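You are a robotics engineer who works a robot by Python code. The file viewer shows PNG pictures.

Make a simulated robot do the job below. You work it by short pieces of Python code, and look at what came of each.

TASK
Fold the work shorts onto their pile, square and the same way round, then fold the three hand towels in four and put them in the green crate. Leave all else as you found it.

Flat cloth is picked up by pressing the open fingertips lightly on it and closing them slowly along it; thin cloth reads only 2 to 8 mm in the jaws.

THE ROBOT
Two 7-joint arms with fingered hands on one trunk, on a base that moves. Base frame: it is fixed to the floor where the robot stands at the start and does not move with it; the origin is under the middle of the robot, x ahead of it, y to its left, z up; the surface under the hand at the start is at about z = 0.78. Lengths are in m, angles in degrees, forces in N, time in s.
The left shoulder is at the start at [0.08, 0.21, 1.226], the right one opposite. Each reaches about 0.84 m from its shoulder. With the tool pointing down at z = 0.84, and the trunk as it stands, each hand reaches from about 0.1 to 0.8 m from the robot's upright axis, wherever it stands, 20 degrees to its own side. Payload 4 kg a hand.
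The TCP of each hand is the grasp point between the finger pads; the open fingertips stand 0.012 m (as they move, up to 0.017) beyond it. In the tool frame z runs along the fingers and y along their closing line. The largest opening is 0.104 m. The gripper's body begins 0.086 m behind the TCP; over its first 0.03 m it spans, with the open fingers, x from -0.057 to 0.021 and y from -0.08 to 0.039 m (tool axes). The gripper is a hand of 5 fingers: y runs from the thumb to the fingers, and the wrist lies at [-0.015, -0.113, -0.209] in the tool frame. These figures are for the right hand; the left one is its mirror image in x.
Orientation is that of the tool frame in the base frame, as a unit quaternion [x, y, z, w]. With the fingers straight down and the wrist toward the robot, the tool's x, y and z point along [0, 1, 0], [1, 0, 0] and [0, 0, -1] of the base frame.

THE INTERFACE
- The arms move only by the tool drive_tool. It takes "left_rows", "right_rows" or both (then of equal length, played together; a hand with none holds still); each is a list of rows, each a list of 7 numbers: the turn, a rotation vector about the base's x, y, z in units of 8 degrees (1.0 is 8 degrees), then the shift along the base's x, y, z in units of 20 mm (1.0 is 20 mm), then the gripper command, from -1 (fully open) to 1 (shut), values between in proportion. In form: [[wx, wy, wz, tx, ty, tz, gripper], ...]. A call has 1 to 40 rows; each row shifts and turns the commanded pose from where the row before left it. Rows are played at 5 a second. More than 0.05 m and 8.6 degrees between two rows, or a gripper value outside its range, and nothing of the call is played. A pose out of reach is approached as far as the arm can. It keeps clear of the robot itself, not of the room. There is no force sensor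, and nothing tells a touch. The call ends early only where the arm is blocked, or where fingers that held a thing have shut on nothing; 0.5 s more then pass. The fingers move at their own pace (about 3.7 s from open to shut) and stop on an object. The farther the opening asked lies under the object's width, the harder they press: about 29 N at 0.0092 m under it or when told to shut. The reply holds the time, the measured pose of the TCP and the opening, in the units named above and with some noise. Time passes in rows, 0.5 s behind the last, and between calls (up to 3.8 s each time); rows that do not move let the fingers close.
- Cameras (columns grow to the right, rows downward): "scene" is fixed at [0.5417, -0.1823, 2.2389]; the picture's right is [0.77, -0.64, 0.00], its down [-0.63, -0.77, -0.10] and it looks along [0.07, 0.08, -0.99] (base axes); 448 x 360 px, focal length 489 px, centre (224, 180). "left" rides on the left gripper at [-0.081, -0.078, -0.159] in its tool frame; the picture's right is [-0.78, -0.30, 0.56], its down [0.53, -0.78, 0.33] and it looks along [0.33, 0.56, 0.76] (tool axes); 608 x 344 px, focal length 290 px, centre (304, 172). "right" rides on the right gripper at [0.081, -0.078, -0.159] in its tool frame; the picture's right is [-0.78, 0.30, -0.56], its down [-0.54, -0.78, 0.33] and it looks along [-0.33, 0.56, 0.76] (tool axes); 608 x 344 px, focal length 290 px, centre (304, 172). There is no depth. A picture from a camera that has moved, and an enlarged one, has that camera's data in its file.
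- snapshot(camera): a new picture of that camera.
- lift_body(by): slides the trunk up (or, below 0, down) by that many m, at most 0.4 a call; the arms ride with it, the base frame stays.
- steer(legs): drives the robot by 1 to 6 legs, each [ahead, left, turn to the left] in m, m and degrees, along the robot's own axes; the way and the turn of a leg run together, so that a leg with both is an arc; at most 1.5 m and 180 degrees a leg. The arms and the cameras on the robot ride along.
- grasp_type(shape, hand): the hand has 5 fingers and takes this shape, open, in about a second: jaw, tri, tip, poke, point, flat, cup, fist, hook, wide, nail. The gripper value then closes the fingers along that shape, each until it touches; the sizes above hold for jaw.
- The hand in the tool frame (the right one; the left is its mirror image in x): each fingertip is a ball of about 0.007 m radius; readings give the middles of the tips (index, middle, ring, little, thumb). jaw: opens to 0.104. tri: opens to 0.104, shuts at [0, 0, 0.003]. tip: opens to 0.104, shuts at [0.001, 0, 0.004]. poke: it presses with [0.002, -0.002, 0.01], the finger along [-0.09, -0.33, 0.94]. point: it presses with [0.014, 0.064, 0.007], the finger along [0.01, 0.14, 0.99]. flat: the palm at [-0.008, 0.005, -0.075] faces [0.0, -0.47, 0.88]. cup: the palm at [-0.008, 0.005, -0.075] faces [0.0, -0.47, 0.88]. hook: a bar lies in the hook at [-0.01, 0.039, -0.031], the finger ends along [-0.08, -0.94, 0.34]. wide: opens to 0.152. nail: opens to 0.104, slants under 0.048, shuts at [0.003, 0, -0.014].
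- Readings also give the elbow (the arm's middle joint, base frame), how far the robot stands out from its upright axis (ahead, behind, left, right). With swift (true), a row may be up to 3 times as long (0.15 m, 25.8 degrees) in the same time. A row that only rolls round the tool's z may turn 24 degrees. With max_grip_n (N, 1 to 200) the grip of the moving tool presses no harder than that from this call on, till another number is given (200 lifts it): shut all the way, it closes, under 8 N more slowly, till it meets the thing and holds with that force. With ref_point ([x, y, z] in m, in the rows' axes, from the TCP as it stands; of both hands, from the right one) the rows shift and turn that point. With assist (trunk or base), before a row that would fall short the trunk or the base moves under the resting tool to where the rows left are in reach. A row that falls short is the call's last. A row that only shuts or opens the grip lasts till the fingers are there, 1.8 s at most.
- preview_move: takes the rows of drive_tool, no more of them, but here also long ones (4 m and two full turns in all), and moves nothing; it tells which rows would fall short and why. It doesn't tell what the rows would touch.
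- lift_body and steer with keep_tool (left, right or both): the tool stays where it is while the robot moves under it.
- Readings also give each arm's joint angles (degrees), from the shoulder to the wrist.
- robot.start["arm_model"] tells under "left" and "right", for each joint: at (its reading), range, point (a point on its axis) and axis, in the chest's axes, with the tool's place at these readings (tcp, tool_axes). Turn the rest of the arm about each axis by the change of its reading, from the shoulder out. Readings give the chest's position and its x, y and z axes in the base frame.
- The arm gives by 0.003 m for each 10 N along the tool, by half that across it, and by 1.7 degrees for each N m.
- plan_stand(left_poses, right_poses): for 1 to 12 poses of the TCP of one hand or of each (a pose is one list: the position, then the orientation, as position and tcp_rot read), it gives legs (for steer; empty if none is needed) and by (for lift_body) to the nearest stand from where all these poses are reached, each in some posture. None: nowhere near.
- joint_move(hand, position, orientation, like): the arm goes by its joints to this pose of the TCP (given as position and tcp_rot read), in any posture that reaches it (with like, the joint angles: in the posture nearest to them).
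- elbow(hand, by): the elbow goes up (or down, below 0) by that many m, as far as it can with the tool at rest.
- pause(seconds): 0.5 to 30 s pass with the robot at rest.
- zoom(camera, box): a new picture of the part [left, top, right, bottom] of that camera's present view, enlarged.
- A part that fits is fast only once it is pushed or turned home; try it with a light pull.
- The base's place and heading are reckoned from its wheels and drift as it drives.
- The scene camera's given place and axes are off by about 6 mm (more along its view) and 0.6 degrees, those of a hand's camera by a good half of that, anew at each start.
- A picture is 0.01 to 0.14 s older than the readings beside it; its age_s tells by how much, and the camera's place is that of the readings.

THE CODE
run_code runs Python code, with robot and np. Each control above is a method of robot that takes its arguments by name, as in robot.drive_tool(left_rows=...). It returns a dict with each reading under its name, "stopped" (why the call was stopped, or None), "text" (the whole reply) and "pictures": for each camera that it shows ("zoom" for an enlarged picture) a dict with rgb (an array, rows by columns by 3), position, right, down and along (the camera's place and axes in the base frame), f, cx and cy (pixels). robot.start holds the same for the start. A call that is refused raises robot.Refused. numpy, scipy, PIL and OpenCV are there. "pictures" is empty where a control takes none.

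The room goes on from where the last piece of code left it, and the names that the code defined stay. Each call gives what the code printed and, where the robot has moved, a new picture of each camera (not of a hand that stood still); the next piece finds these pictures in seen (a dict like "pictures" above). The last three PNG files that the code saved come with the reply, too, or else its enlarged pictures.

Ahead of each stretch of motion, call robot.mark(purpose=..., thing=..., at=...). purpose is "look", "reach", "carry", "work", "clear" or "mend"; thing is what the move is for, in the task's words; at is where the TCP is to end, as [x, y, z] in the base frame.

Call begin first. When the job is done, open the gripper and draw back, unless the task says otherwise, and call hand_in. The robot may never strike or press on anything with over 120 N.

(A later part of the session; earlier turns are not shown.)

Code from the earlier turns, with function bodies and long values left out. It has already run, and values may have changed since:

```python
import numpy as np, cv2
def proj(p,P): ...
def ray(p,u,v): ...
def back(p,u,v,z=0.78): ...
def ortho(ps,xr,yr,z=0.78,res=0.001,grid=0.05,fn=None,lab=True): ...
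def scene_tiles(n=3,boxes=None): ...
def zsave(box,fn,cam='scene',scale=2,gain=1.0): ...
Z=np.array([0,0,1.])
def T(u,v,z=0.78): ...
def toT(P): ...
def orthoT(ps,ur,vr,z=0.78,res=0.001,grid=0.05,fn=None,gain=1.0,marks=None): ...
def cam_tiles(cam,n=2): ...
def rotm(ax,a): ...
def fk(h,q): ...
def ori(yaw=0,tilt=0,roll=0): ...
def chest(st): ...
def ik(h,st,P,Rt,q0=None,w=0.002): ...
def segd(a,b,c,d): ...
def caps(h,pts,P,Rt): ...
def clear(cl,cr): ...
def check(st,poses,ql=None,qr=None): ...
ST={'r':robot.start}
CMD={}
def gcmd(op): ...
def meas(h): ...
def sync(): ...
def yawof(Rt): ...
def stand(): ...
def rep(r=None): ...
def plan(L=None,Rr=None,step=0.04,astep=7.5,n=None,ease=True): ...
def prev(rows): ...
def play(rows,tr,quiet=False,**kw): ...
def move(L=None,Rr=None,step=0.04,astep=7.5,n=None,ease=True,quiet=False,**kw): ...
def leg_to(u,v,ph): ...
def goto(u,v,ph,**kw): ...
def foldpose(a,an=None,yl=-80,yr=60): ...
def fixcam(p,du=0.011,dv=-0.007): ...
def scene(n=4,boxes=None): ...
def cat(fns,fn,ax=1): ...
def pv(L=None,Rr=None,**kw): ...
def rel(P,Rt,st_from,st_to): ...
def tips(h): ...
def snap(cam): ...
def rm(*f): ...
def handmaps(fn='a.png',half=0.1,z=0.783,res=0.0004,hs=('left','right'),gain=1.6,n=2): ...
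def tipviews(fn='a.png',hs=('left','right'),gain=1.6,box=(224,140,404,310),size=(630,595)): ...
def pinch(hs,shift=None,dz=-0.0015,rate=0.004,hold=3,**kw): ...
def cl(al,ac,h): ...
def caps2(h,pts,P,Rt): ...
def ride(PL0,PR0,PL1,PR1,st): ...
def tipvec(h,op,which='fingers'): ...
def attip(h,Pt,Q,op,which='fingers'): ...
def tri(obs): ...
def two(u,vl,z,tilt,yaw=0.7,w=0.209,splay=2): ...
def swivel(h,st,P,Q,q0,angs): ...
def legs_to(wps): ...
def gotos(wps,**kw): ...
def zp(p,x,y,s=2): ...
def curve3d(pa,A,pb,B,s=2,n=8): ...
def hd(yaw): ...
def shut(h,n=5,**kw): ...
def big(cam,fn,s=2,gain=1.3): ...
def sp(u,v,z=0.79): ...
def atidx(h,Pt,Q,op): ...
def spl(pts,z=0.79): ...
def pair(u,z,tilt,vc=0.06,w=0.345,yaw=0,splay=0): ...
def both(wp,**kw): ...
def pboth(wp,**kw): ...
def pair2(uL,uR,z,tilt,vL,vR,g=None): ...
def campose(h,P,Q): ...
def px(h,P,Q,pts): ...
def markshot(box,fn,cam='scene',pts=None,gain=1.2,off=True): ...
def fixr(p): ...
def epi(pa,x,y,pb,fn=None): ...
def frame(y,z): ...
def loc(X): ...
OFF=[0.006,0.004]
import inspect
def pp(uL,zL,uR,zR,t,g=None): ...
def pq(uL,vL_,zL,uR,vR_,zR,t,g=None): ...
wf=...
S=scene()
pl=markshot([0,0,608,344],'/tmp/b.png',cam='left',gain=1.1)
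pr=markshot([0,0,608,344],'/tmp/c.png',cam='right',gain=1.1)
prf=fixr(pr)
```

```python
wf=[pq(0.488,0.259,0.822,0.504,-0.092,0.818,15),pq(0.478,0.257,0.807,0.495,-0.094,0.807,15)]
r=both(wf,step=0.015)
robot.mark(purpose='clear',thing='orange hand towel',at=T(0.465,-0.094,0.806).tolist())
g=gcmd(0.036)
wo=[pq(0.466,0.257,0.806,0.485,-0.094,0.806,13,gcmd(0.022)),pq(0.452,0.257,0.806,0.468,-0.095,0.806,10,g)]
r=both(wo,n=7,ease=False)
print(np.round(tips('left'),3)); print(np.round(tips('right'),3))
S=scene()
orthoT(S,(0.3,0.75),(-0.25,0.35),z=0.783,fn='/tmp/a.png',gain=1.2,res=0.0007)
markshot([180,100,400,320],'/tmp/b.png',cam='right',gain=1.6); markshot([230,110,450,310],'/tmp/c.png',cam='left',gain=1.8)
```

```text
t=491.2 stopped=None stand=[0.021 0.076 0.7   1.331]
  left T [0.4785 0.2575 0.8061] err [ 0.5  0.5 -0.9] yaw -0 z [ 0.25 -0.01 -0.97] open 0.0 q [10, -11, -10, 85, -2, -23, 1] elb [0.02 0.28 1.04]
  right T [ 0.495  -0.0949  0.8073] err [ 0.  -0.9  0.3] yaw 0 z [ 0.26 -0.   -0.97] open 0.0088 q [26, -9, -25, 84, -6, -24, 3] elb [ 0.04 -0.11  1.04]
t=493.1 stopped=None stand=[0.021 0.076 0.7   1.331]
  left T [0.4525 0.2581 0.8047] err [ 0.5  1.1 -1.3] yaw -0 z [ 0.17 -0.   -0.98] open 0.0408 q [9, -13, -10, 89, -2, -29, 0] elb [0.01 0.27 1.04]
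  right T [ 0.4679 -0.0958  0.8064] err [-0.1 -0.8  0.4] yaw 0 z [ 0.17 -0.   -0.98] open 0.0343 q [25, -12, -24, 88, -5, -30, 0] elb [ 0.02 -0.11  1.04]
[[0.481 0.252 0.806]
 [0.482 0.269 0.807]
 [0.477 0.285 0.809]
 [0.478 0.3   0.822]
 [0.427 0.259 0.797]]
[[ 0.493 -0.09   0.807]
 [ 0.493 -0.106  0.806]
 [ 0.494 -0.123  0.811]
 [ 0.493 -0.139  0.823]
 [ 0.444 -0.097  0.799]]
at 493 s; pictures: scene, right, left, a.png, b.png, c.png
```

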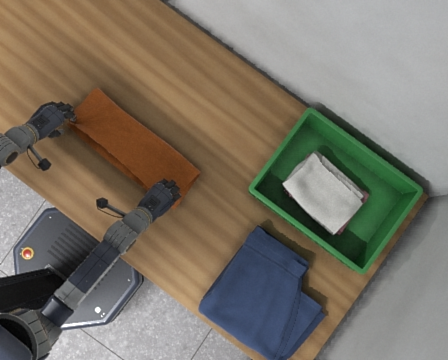

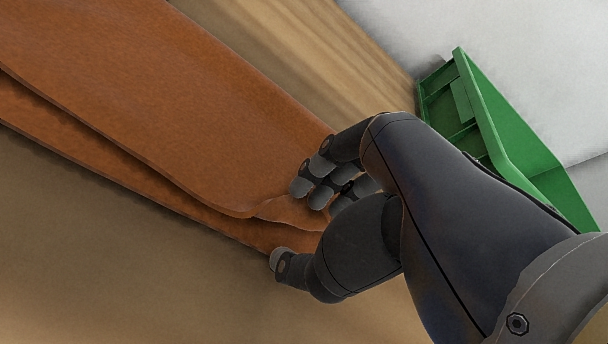

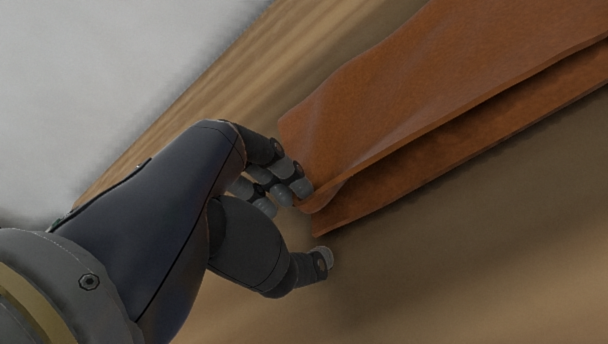

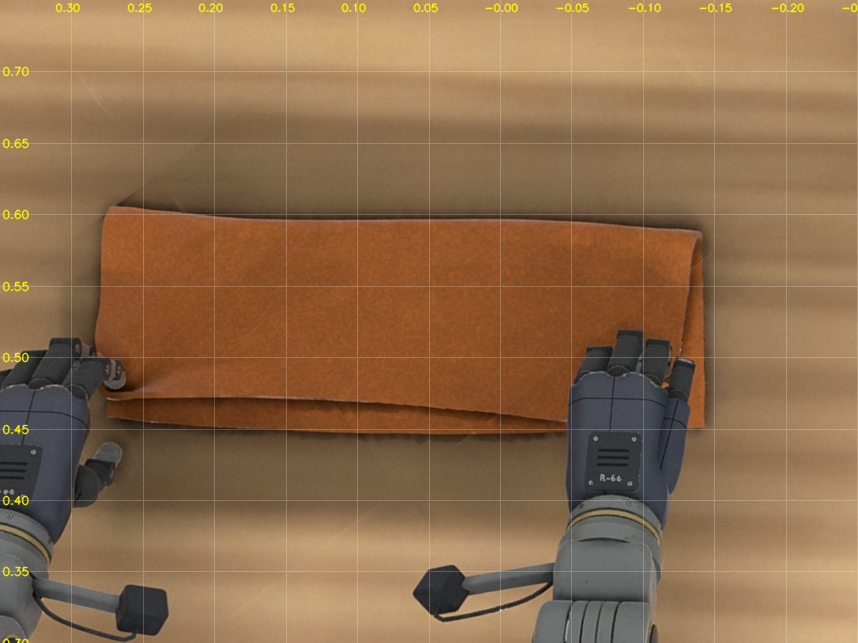

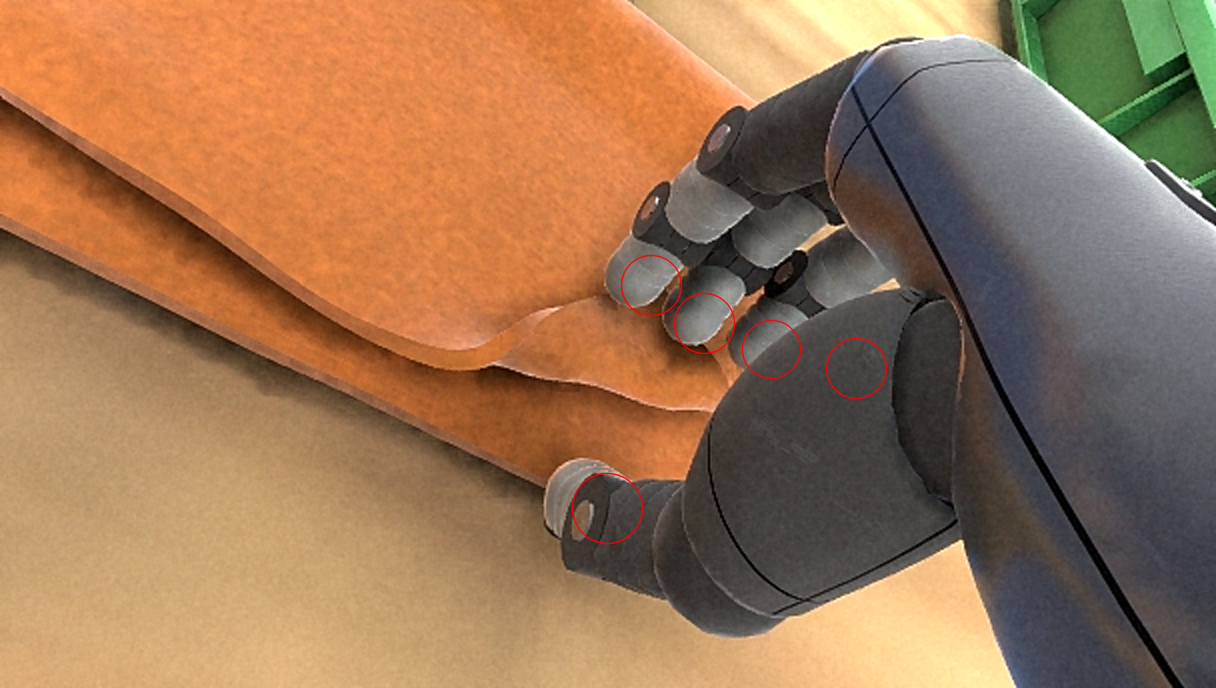

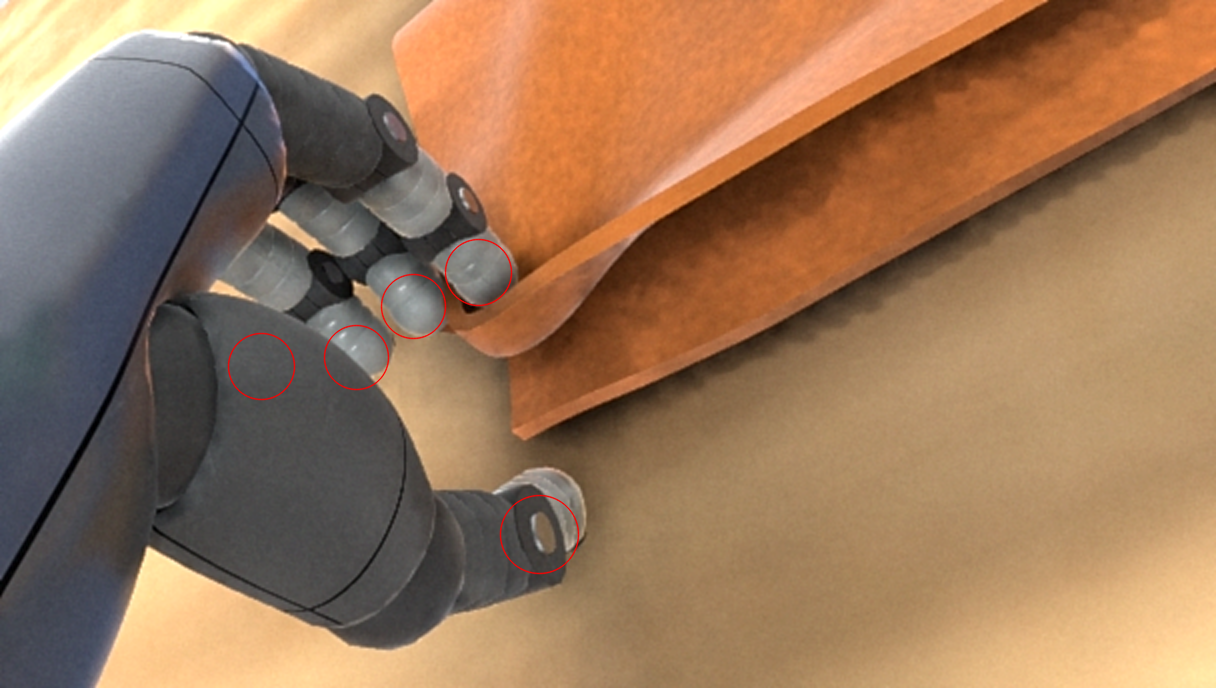

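```python
g=gcmd(0.04)
wo=[pq(0.430,0.255,0.805,0.435,-0.101,0.804,8,g),pq(0.410,0.253,0.815,0.405,-0.108,0.808,8,g),pq(0.40,0.25,0.86,0.39,-0.115,0.86,8,g)]
r=both(wo,step=[0.012,0.014,0.025])
S=scene()
orthoT(S,(0.3,0.75),(-0.25,0.35),z=0.783,fn='/tmp/a.png',gain=1.2,res=0.0007)
big('left','/tmp/b.png',gain=1.3); big('right','/tmp/c.png',gain=1.3)
```

```text
t=495.9 stopped=None stand=[0.021 0.076 0.7   1.331]
  left T [0.4004 0.251  0.8592] err [ 0.4  1.  -0.8] yaw -0 z [ 0.14 -0.   -0.99] open 0.0394 q [9, -24, -10, 107, -4, -38, 0] elb [-0.04  0.27  1.06]
  right T [ 0.3902 -0.1162  0.8602] err [ 0.2 -1.2  0.2] yaw -0 z [ 0.14  0.   -0.99] open 0.0391 q [22, -28, -13, 109, 5, -38, -15] elb [-0.05 -0.08  1.08]
at 496 s; pictures: scene, right, left, a.png, b.png, c.png
```

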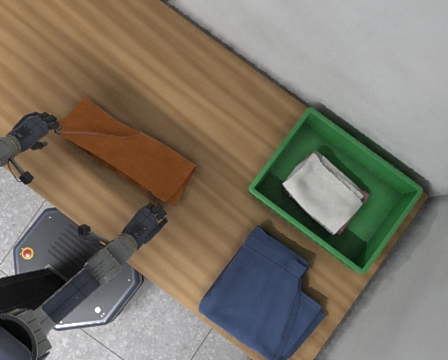

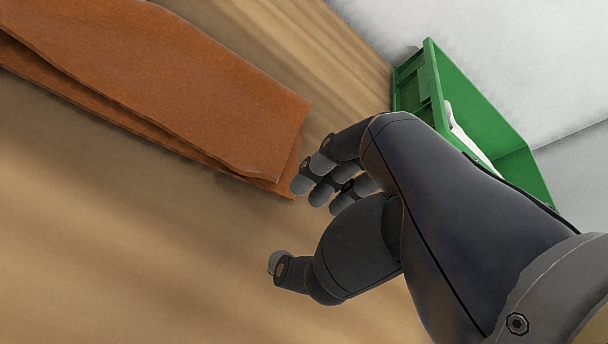

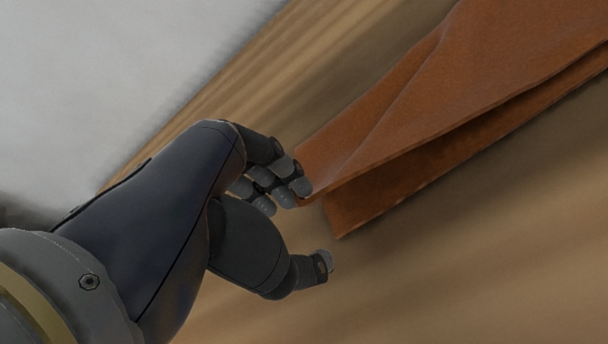

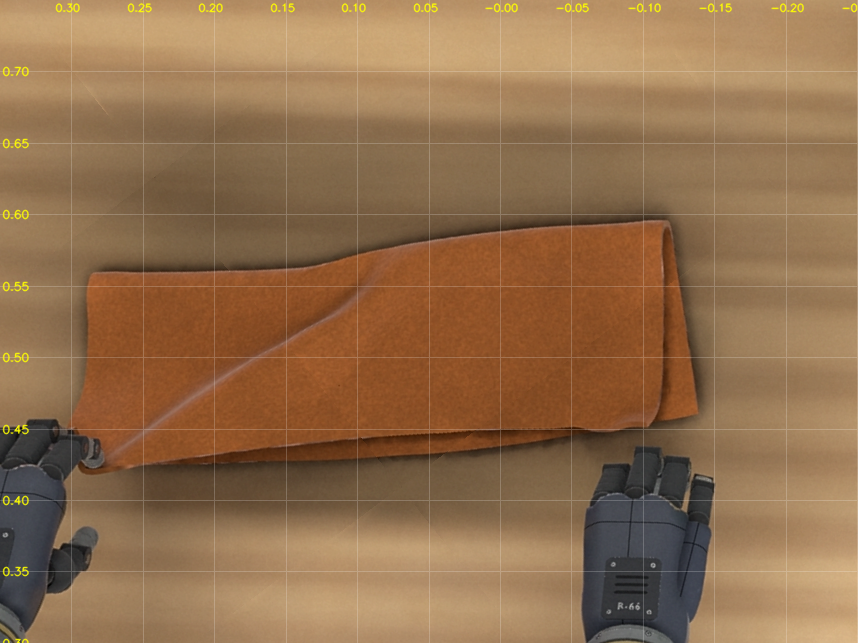

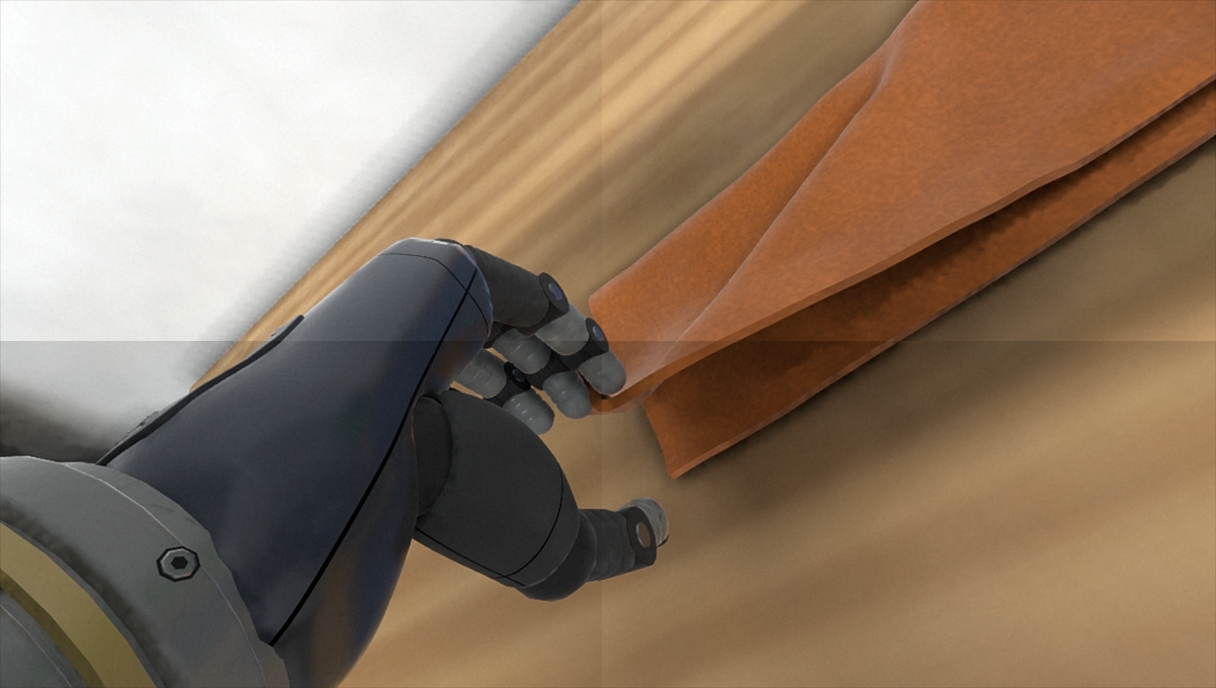

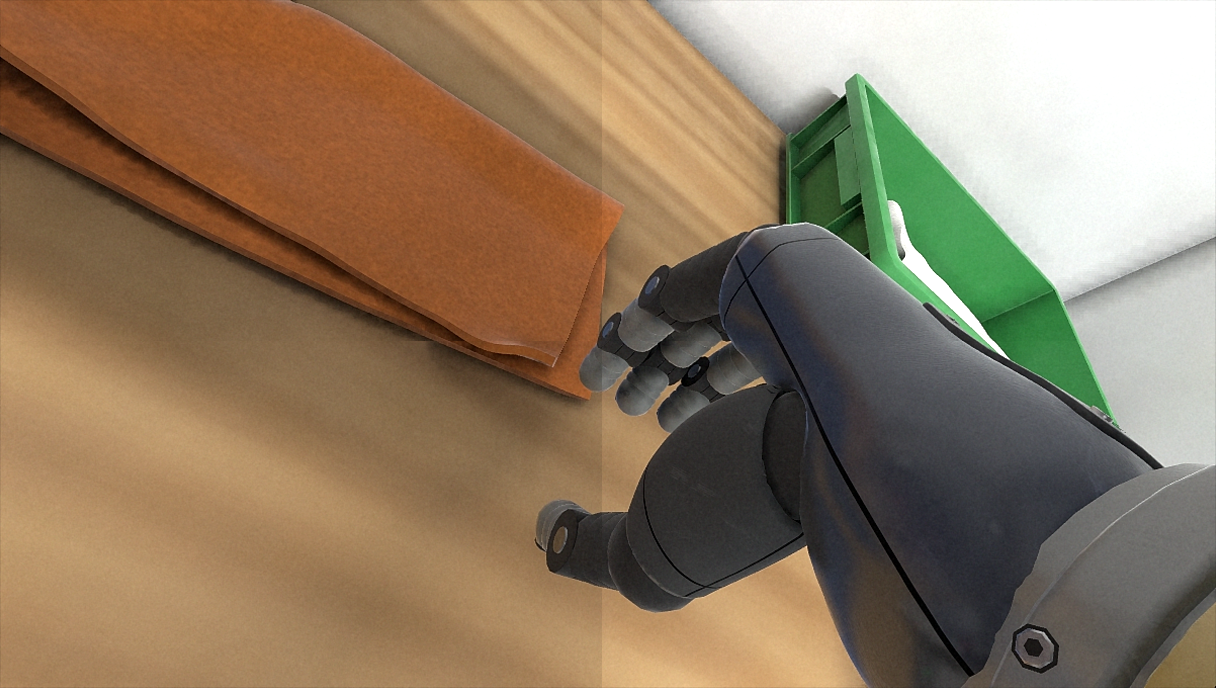

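```python
markshot([260,150,360,230],'/tmp/b.png',cam='left',gain=2.0)
markshot([20,95,90,155],'/tmp/a.png',gain=1.8)
print(np.round(tips('left'),4)); print(ST['r']['left_fingertips'], ST['r']['right_fingertips'])
```

```text
[[0.427  0.2451 0.859 ]
 [0.4267 0.2624 0.8588]
 [0.4282 0.2781 0.8624]
 [0.4276 0.2943 0.8751]
 [0.3726 0.251  0.8519]]
[[-0.0059, 0.0263, 0.0039], [0.0114, 0.026, 0.0041], [0.0271, 0.0279, 0.0007], [0.0433, 0.0291, -0.012], [-0.0001, -0.0285, 0.0033]] [[0.0058, 0.0265, 0.004], [-0.0118, 0.0268, 0.0039], [-0.028, 0.0275, -0.0004], [-0.0419, 0.0294, -0.0117], [0.0002, -0.0282, 0.0031]]
at 496 s; pictures: b.png, a.png
```

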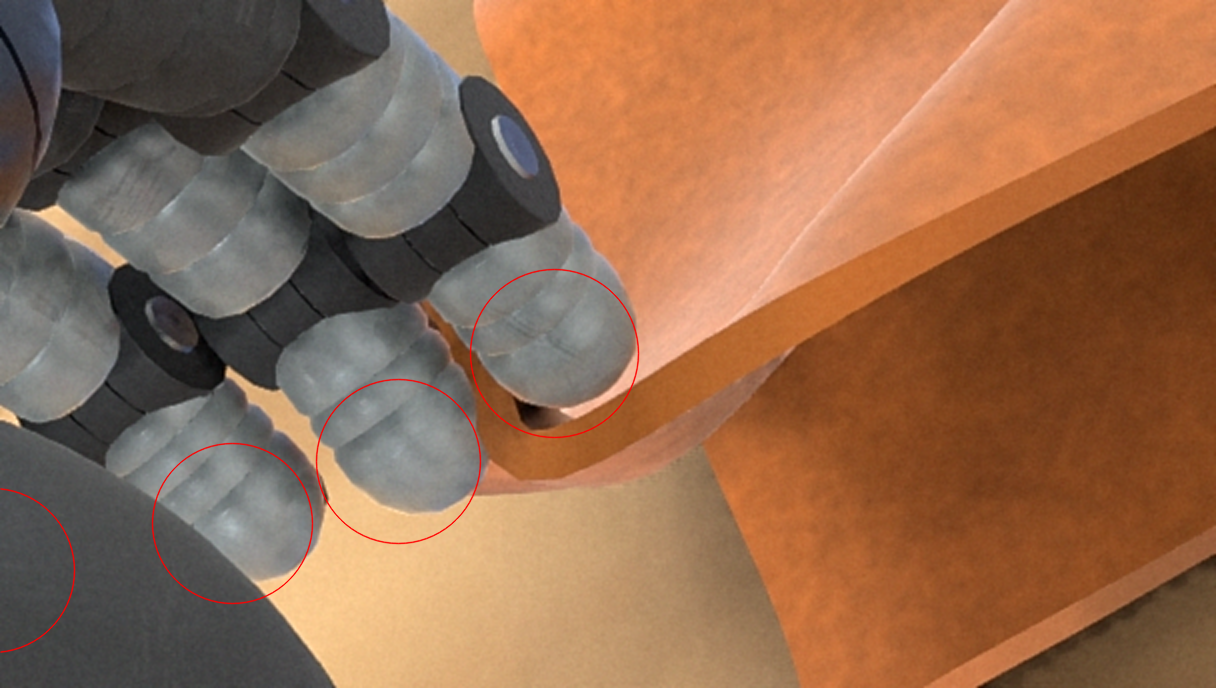

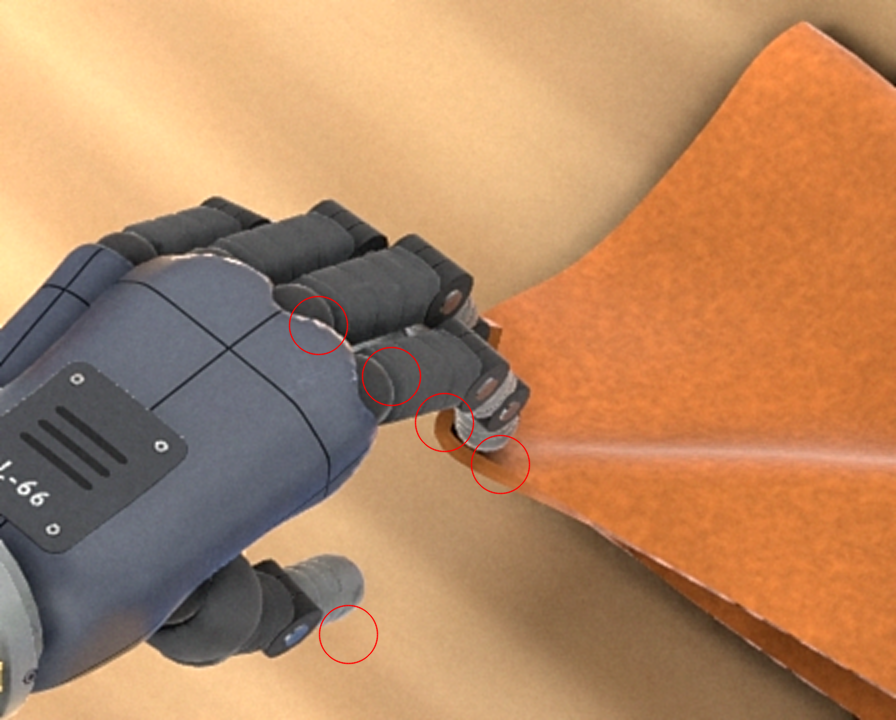

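```python
pl=robot.snapshot(camera='left')['pictures']['left']; pr=fixr(robot.snapshot(camera='right')['pictures']['right'])
print('lower L corner',np.round(toT(back(pl,676/2,478/2,0.783)),4),'side',np.round(toT(back(pl,645/2,408/2,0.783)),4),'edge',np.round(toT(back(pl,1210/2,138/2,0.783)),4),'apex',np.round(toT(back(pl,588/2,300/2,0.795)),4))
for z in (0.79,0.80,0.81): print(z,'top R corner',np.round(toT(back(pr,556/2,362/2,z)),4),'apex',np.round(toT(back(pr,624/2,209/2,z)),4))
print('lower R corner',np.round(toT(back(pr,590/2,399/2,0.783)),4),'side',np.round(toT(back(pr,606/2,262/2,0.783)),4),'edge',np.round(toT(back(pr,0,133/2,0.783)),4))
ps=markshot([140,140,220,215],'/tmp/a.png',gain=1.8)
pz=markshot([190,80,330,220],'/tmp/b.png',cam='right',gain=1.8)
```

```text
lower L corner [0.4228 0.2645 0.783 ] side [0.465  0.2684 0.783 ] edge [0.4358 0.0397 0.783 ] apex [0.5434 0.2764 0.795 ]
0.79 top R corner [ 0.47   -0.1188  0.79  ] apex [ 0.6139 -0.1267  0.79  ]
0.8 top R corner [ 0.4616 -0.1151  0.8   ] apex [ 0.599  -0.1225  0.8   ]
0.81 top R corner [ 0.4533 -0.1113  0.81  ] apex [ 0.584  -0.1184  0.81  ]
lower R corner [ 0.4673 -0.1465  0.783 ] side [ 0.5661 -0.1298  0.783 ] edge [0.4269 0.096  0.783 ]
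at 496 s; pictures: a.png, b.png
```

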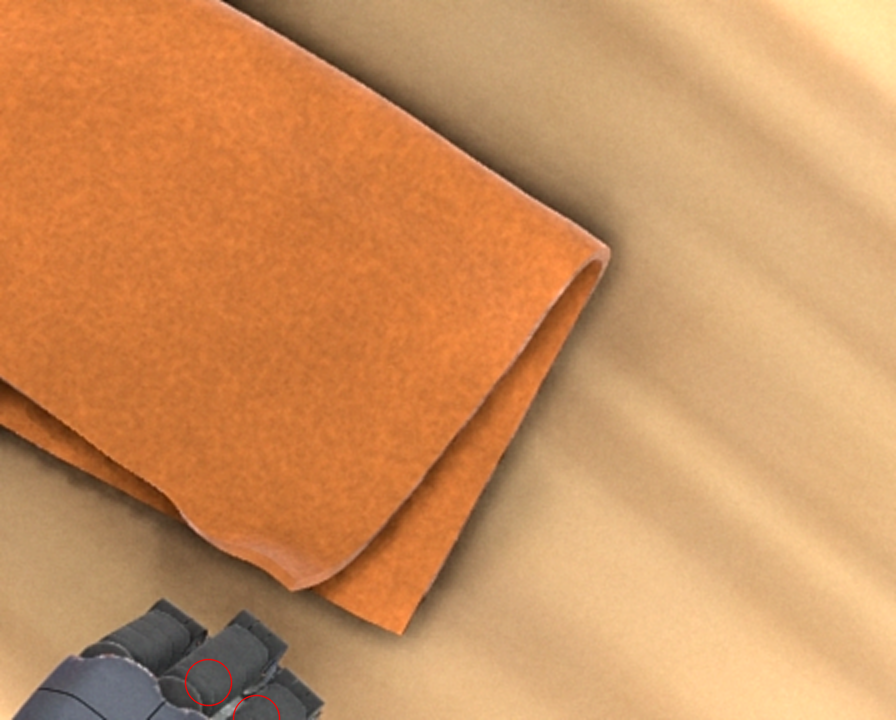

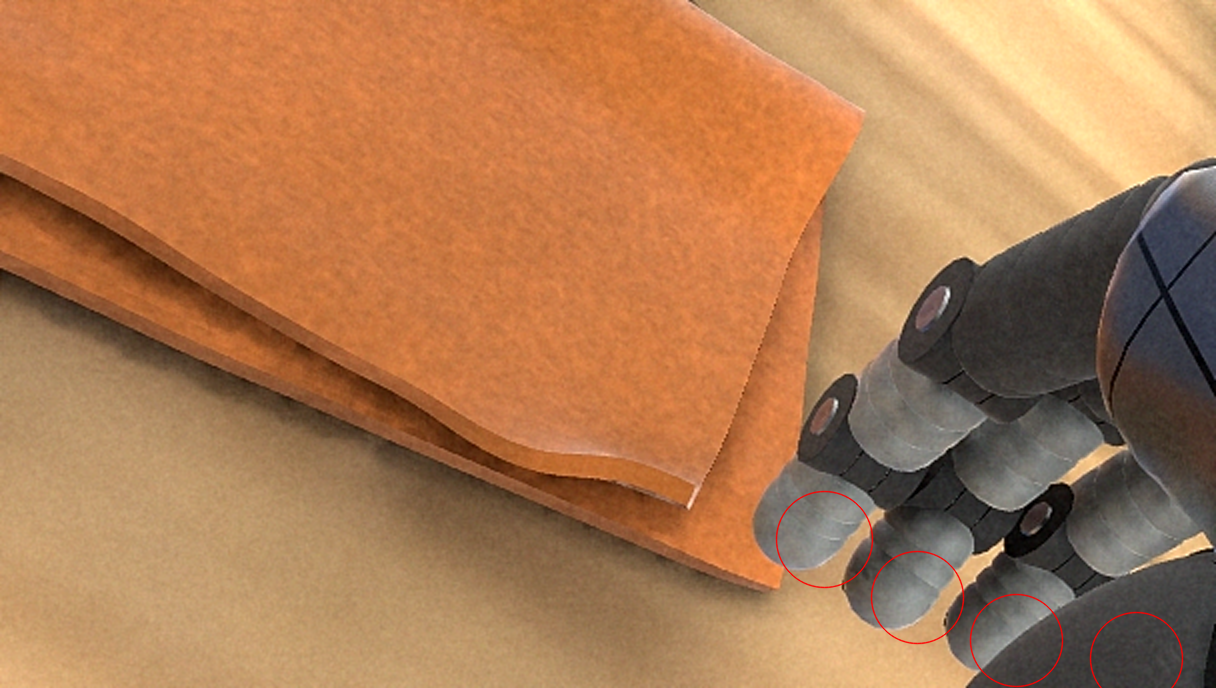

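```python
pzf=fixr(pz)
a=toT(back(ps,403/2,634/2,0.783)); b=toT(back(pzf,778/2,581/2,0.784)); print(a,b,b-a)
d=b-a
def tri_sh(q1,q2):
    p2=dict(ps); p2['position']=ps['position']+T(d[0],d[1],0)-T(0,0,0)
    return tri([(p2,q1[0]/2,q1[1]/2),(pzf,q2[0]/2,q2[1]/2)])
print(tri_sh((297,588),(692,497)))
print(tri_sh((608,250),(862,112)))
# edge heights: intersect hand-camera rays with the edge's ground track from the scene
edge=np.array([toT(back(ps,x/2,y/2,0.80))+d for x,y in [(297,588),(275,572),(250,558),(220,545),(190,522),(170,495),(100,447),(0,378)]])
print(np.round(edge,3))
for q in [(692,497),(660,482),(630,470),(570,462),(520,458),(470,432),(420,403),(300,335),(130,232),(0,165)]:
    zs=np.linspace(0.78,0.83,101); P=np.array([toT(back(pzf,q[0]/2,q[1]/2,z)) for z in zs])
    e=P[:,0]-np.interp(P[:,1],edge[:,1],edge[:,0]); i=np.argmin(abs(e)); print(q,np.round(P[i],4))
```

```text
[ 0.46156651 -0.13867032  0.783     ] [ 0.46764562 -0.14513127  0.784     ] [ 0.00607911 -0.00646095  0.001     ]
(array([ 0.45935879, -0.11308717,  0.80218817]), [0.0004, 0.0004])
(array([ 0.60097631, -0.12321982,  0.79966186]), [0.002, 0.002])
[[ 0.46  -0.112  0.801]
 [ 0.459 -0.104  0.801]
 [ 0.458 -0.095  0.801]
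 [ 0.456 -0.085  0.801]
 [ 0.456 -0.074  0.801]
 [ 0.459 -0.064  0.801]
 [ 0.457 -0.037  0.801]
 [ 0.456  0.     0.801]]
(692, 497) [ 0.4597 -0.1137  0.8015]
(660, 482) [ 0.4593 -0.1068  0.8005]
(630, 470) [ 0.459  -0.1009  0.799 ]
(570, 462) [ 0.4571 -0.091   0.7935]
(520, 458) [ 0.4558 -0.0832  0.788 ]
(470, 432) [ 0.4562 -0.0729  0.786 ]
(420, 403) [ 0.4587 -0.0626  0.782 ]
(300, 335) [ 0.4573 -0.0379  0.782 ]
(130, 232) [ 0.456  -0.0051  0.783 ]
(0, 165) [0.4557 0.0176 0.78  ]
at 496 s; pictures: none, as the robot has not moved
```

```python
side=np.array([toT(back(ps,x/2,y/2,0.80))+d for x,y in [(297,588),(320,581),(345,563),(380,522),(420,472),(470,412),(530,338),(590,265)]])
print(np.round(side,3))
for q in [(697,495),(712,458),(728,420),(745,380),(765,325),(785,270),(815,212),(840,160),(862,115)]:
    zs=np.linspace(0.775,0.83,111); P=np.array([toT(back(pzf,q[0]/2,q[1]/2,z)) for z in zs])
    e=P[:,1]-np.interp(P[:,0],side[:,0],side[:,1]); i=np.argmin(abs(e)); print(q,np.round(P[i],4))
print(toT(pzf['position']))
markshot([380,0,608,170],'/tmp/c.png',cam='left',gain=1.8)
markshot([240,150,320,210],'/tmp/b.png',cam='right',gain=1.8)
```

```text
[[ 0.46  -0.112  0.801]
 [ 0.465 -0.117  0.801]
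 [ 0.474 -0.119  0.801]
 [ 0.491 -0.12   0.801]
 [ 0.511 -0.121  0.801]
 [ 0.535 -0.122  0.801]
 [ 0.564 -0.123  0.801]
 [ 0.593 -0.124  0.801]]
(697, 495) [ 0.4562 -0.1124  0.807 ]
(712, 458) [ 0.4828 -0.1199  0.788 ]
(728, 420) [ 0.495  -0.1205  0.7875]
(745, 380) [ 0.5071 -0.1207  0.7885]
(765, 325) [ 0.5278 -0.1214  0.7865]
(785, 270) [ 0.5503 -0.1222  0.7845]
(815, 212) [ 0.5701 -0.1227  0.789 ]
(840, 160) [ 0.5907 -0.1234  0.7915]
(862, 115) [ 0.6073 -0.1235  0.7955]
[ 0.28998209 -0.03691937  1.00663638]
at 496 s; pictures: c.png, b.png
```

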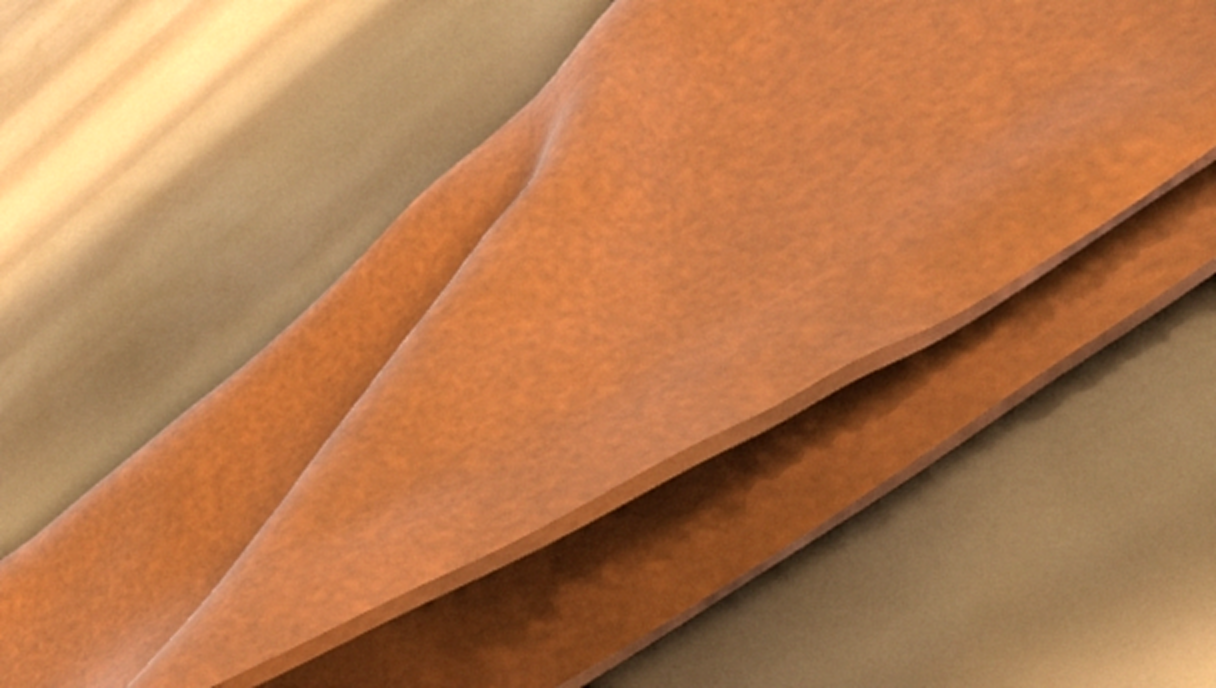

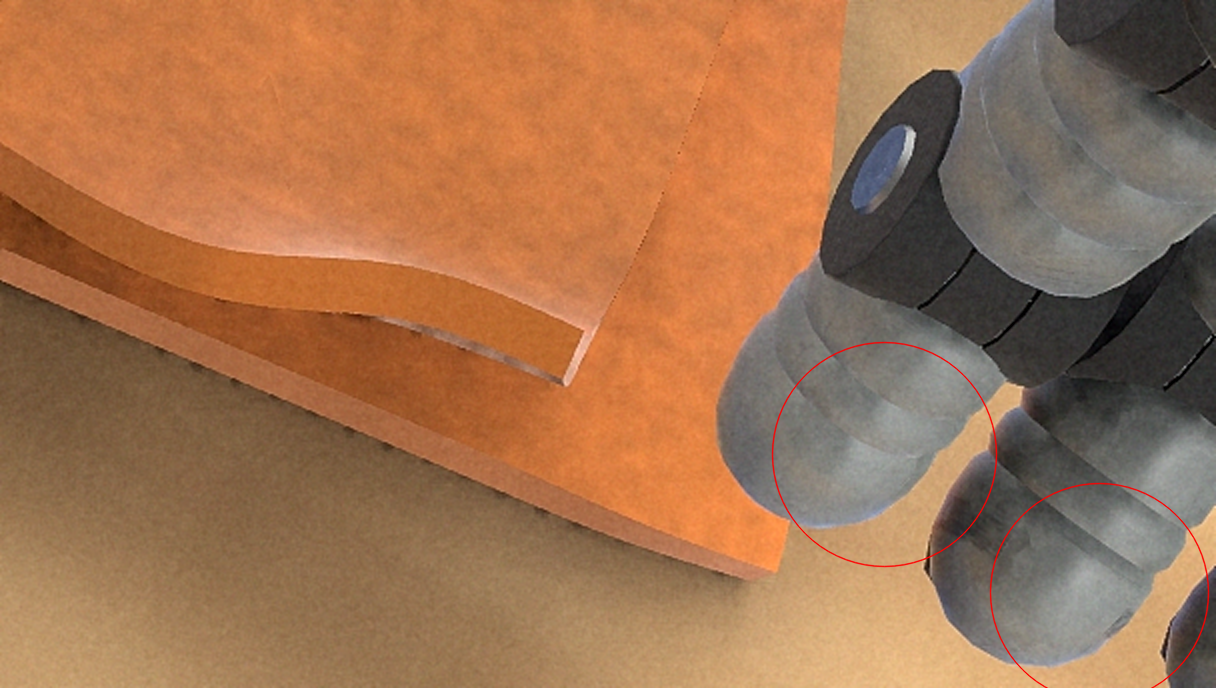

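```python
op=0.04
Q=ori(42,0)
Pf=T(0.481,-0.0945,0.7928)
w0=attip('right',T(0.472,-0.098,0.835),ori(34,2),op)
w1=attip('right',Pf+Z*0.012,Q,op)
w2=attip('right',Pf,Q,op)
print(toT(w0),toT(w2))
Rr=[(w0,ori(34,2),gcmd(op)),(w1,Q,gcmd(op)),(w2,Q,gcmd(op))]
pv(None,Rr,step=[0.03,0.015,0.008])
r0=ST['r']
check(stand(),[(CMD['left'][0],CMD['left'][1],b[0],b[1]) for b in Rr],np.array(r0['left_joint angles']),np.array(r0['right_joint angles']))
robot.mark(purpose='mend',thing='orange hand towel',at=w2.tolist())
r=move(None,Rr,step=[0.03,0.015,0.008])
print(np.round(tips('right'),4))
markshot([220,140,360,300],'/tmp/b.png',cam='right',gain=1.6)
markshot([140,150,220,225],'/tmp/a.png',gain=1.8)
```

```text
[ 0.44811591 -0.11109448  0.83805528] [ 0.45926226 -0.11070866  0.7968    ]
11 rows: every row is in reach
L [  9. -24. -11. 107.  -5. -39.   1.] 0.000 0 elb [-0.04  0.27  1.06] | R [ 23.  -4.  -9.  92.  31. -63. -56.] 0.000 0 elb [ 0.06 -0.12  1.03] clr 0.212
L [  9. -24. -11. 107.  -5. -39.   1.] 0.000 0 elb [-0.04  0.27  1.06] | R [ 23.   2.  -9.  82.  33. -64. -64.] 0.000 0 elb [ 0.09 -0.13  1.03] clr 0.228
L [  9. -24. -11. 107.  -5. -39.   1.] 0.000 0 elb [-0.04  0.27  1.06] | R [ 23.   2.  -9.  79.  34. -62. -65.] 0.000 0 elb [ 0.09 -0.13  1.03] clr 0.230
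t=498.6 stopped=None stand=[0.021 0.076 0.7   1.331]
  left T [0.4006 0.2511 0.8591] err [ 0.6  1.1 -0.9] yaw -0 z [ 0.14 -0.   -0.99] open 0.0388 q [9, -24, -10, 107, -4, -38, 0] elb [-0.04  0.27  1.06]
  right T [ 0.4594 -0.1118  0.7977] err [ 0.1 -1.1  0.9] yaw 42 z [ 0.  0. -1.] open 0.0394 q [12, 2, 1, 80, 34, -62, -66] elb [ 0.09 -0.13  1.03]
[[ 0.4747 -0.0897  0.7941]
 [ 0.4851 -0.1022  0.7943]
 [ 0.4986 -0.1143  0.7982]
 [ 0.5092 -0.1235  0.8096]
 [ 0.4383 -0.1304  0.7945]]
at 499 s; pictures: scene, right, b.png, a.png
```

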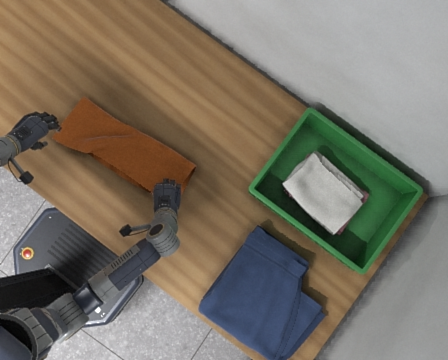

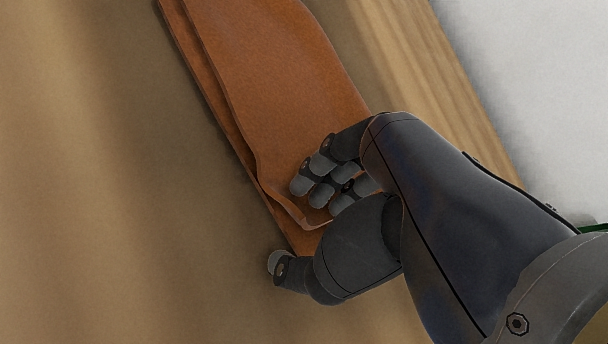

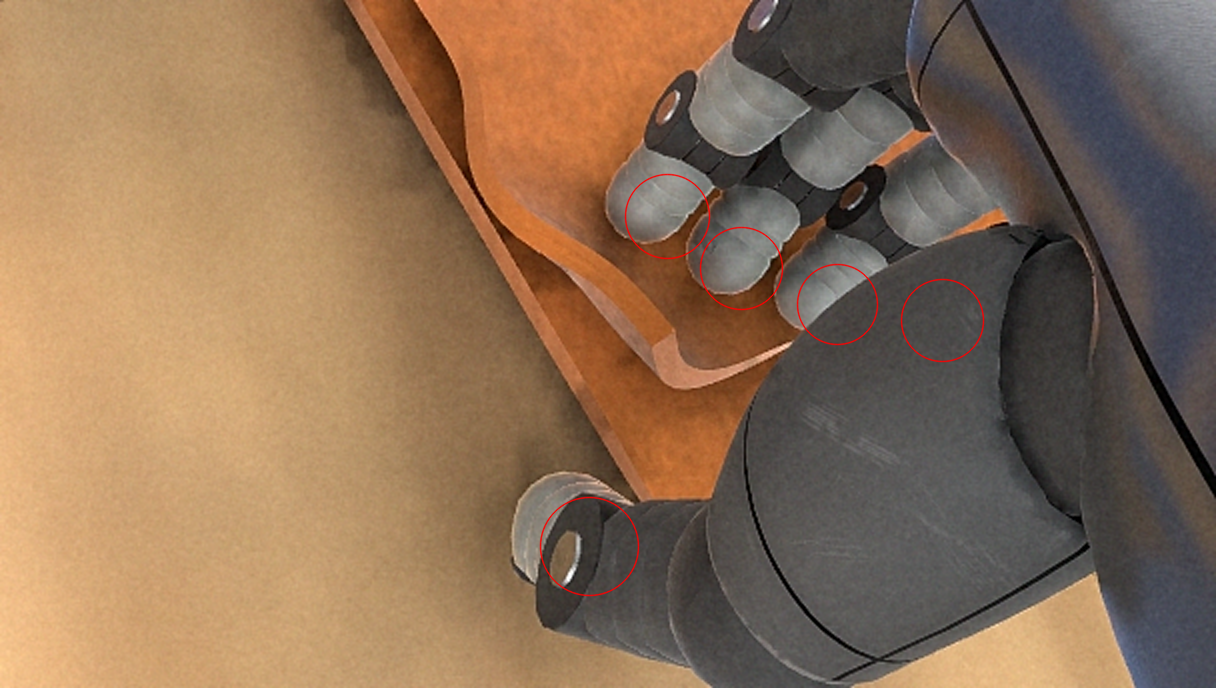

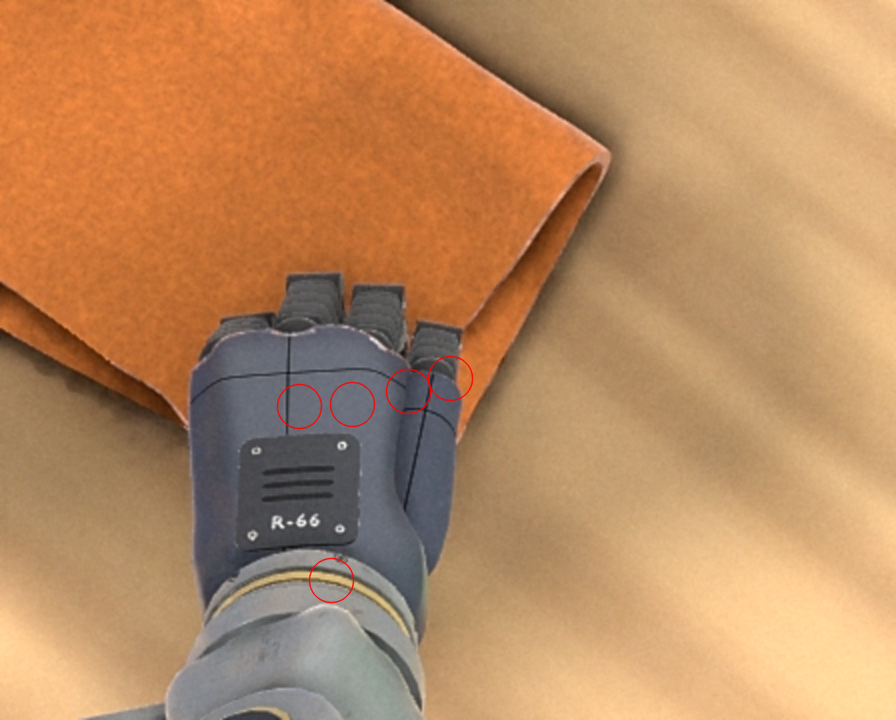

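```python
r=pinch(['right'],shift={'right':0.018},dz=0.0008,rate=0.005,max_grip_n=9)
print(np.round(tips('right'),4))
markshot([220,140,360,300],'/tmp/b.png',cam='right',gain=1.6)
markshot([260,150,360,230],'/tmp/c.png',cam='left',gain=2.0)
S=scene()
orthoT(S,(0.3,0.75),(-0.25,0.35),z=0.783,fn='/tmp/a.png',gain=1.2,res=0.0007)
```

```text
t=501.3 stopped=None stand=[0.021 0.076 0.7   1.331]
  left T [0.4005 0.2513 0.8591] err [ 0.5  1.3 -0.9] yaw -0 z [ 0.14 -0.   -0.99] open 0.0388 q [9, -24, -10, 107, -4, -38, 0] elb [-0.04  0.27  1.06]
  right T [ 0.4732 -0.0996  0.799 ] err [ 0.5 -1.   1.4] yaw 42 z [ 0.  0. -1.] open 0.0 q [11, 4, 0, 78, 33, -61, -63] elb [ 0.1  -0.13  1.03]
[[ 0.4721 -0.0917  0.7945]
 [ 0.484  -0.1057  0.7934]
 [ 0.4915 -0.1207  0.7982]
 [ 0.504  -0.1295  0.8108]
 [ 0.4659 -0.1063  0.7943]]
at 501 s; pictures: scene, right, b.png, c.png, a.png
```

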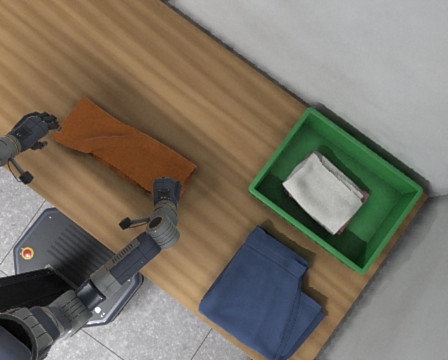

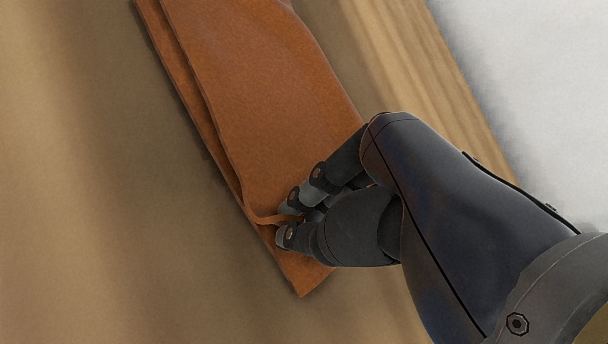

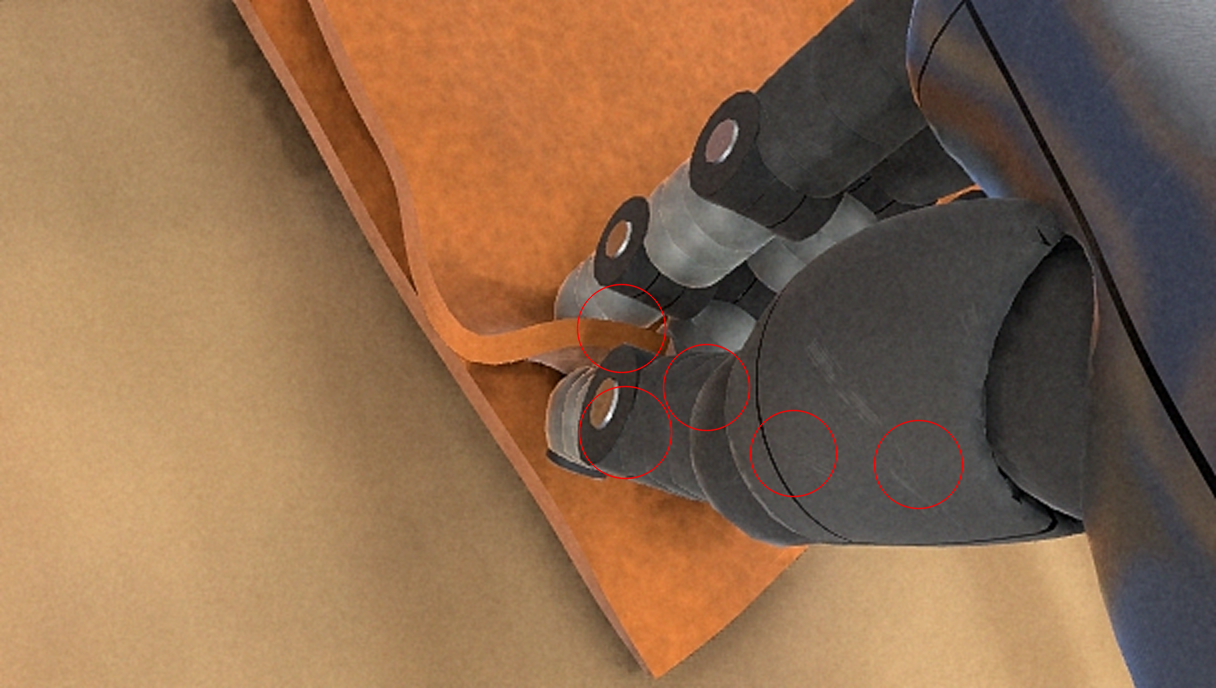

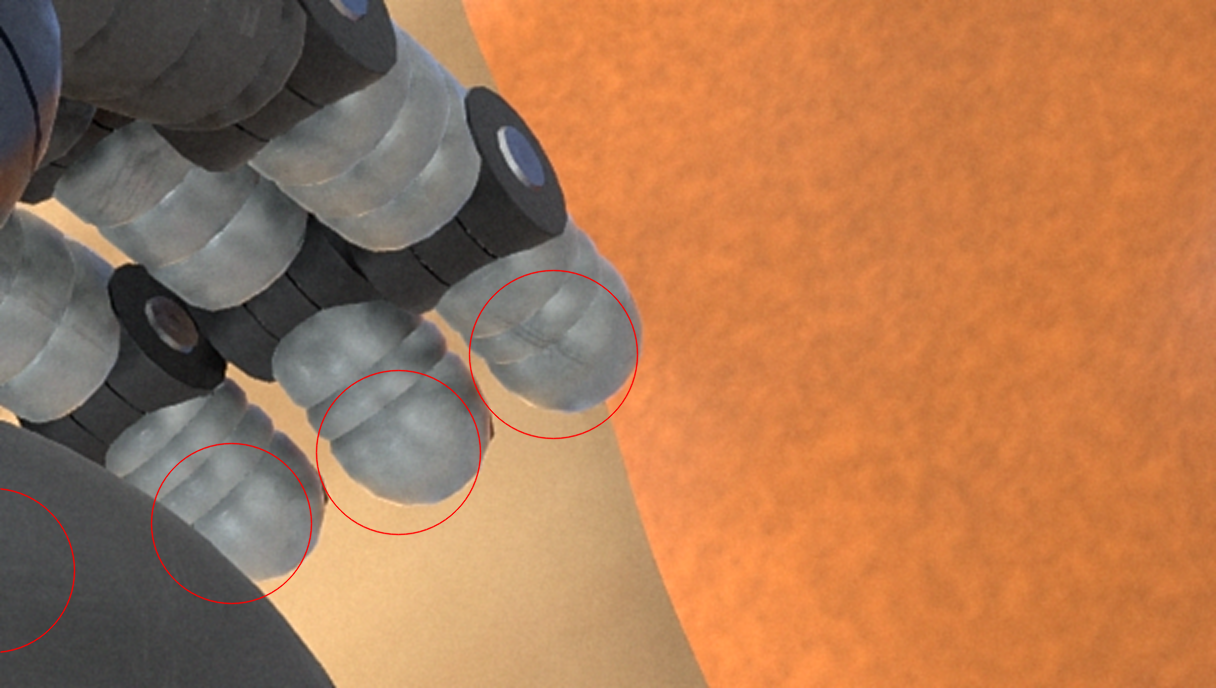

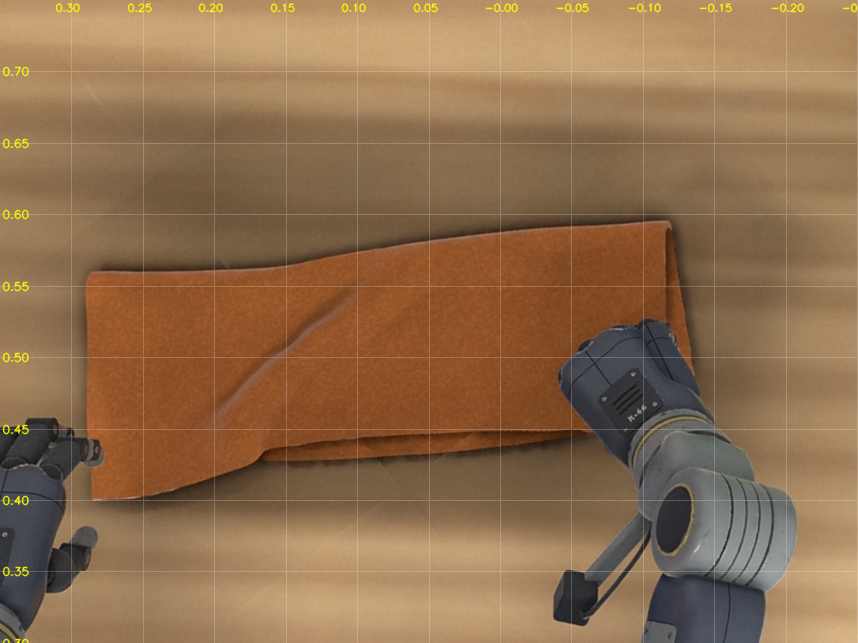

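```python
pl=markshot([200,0,608,344],'/tmp/b.png',cam='left',gain=1.6)
pr=markshot([120,0,400,320],'/tmp/c.png',cam='right',gain=1.4)
ps=markshot([40,85,150,190],'/tmp/a.png',gain=1.6)
```

```text
at 501 s; pictures: b.png, c.png, a.png
```

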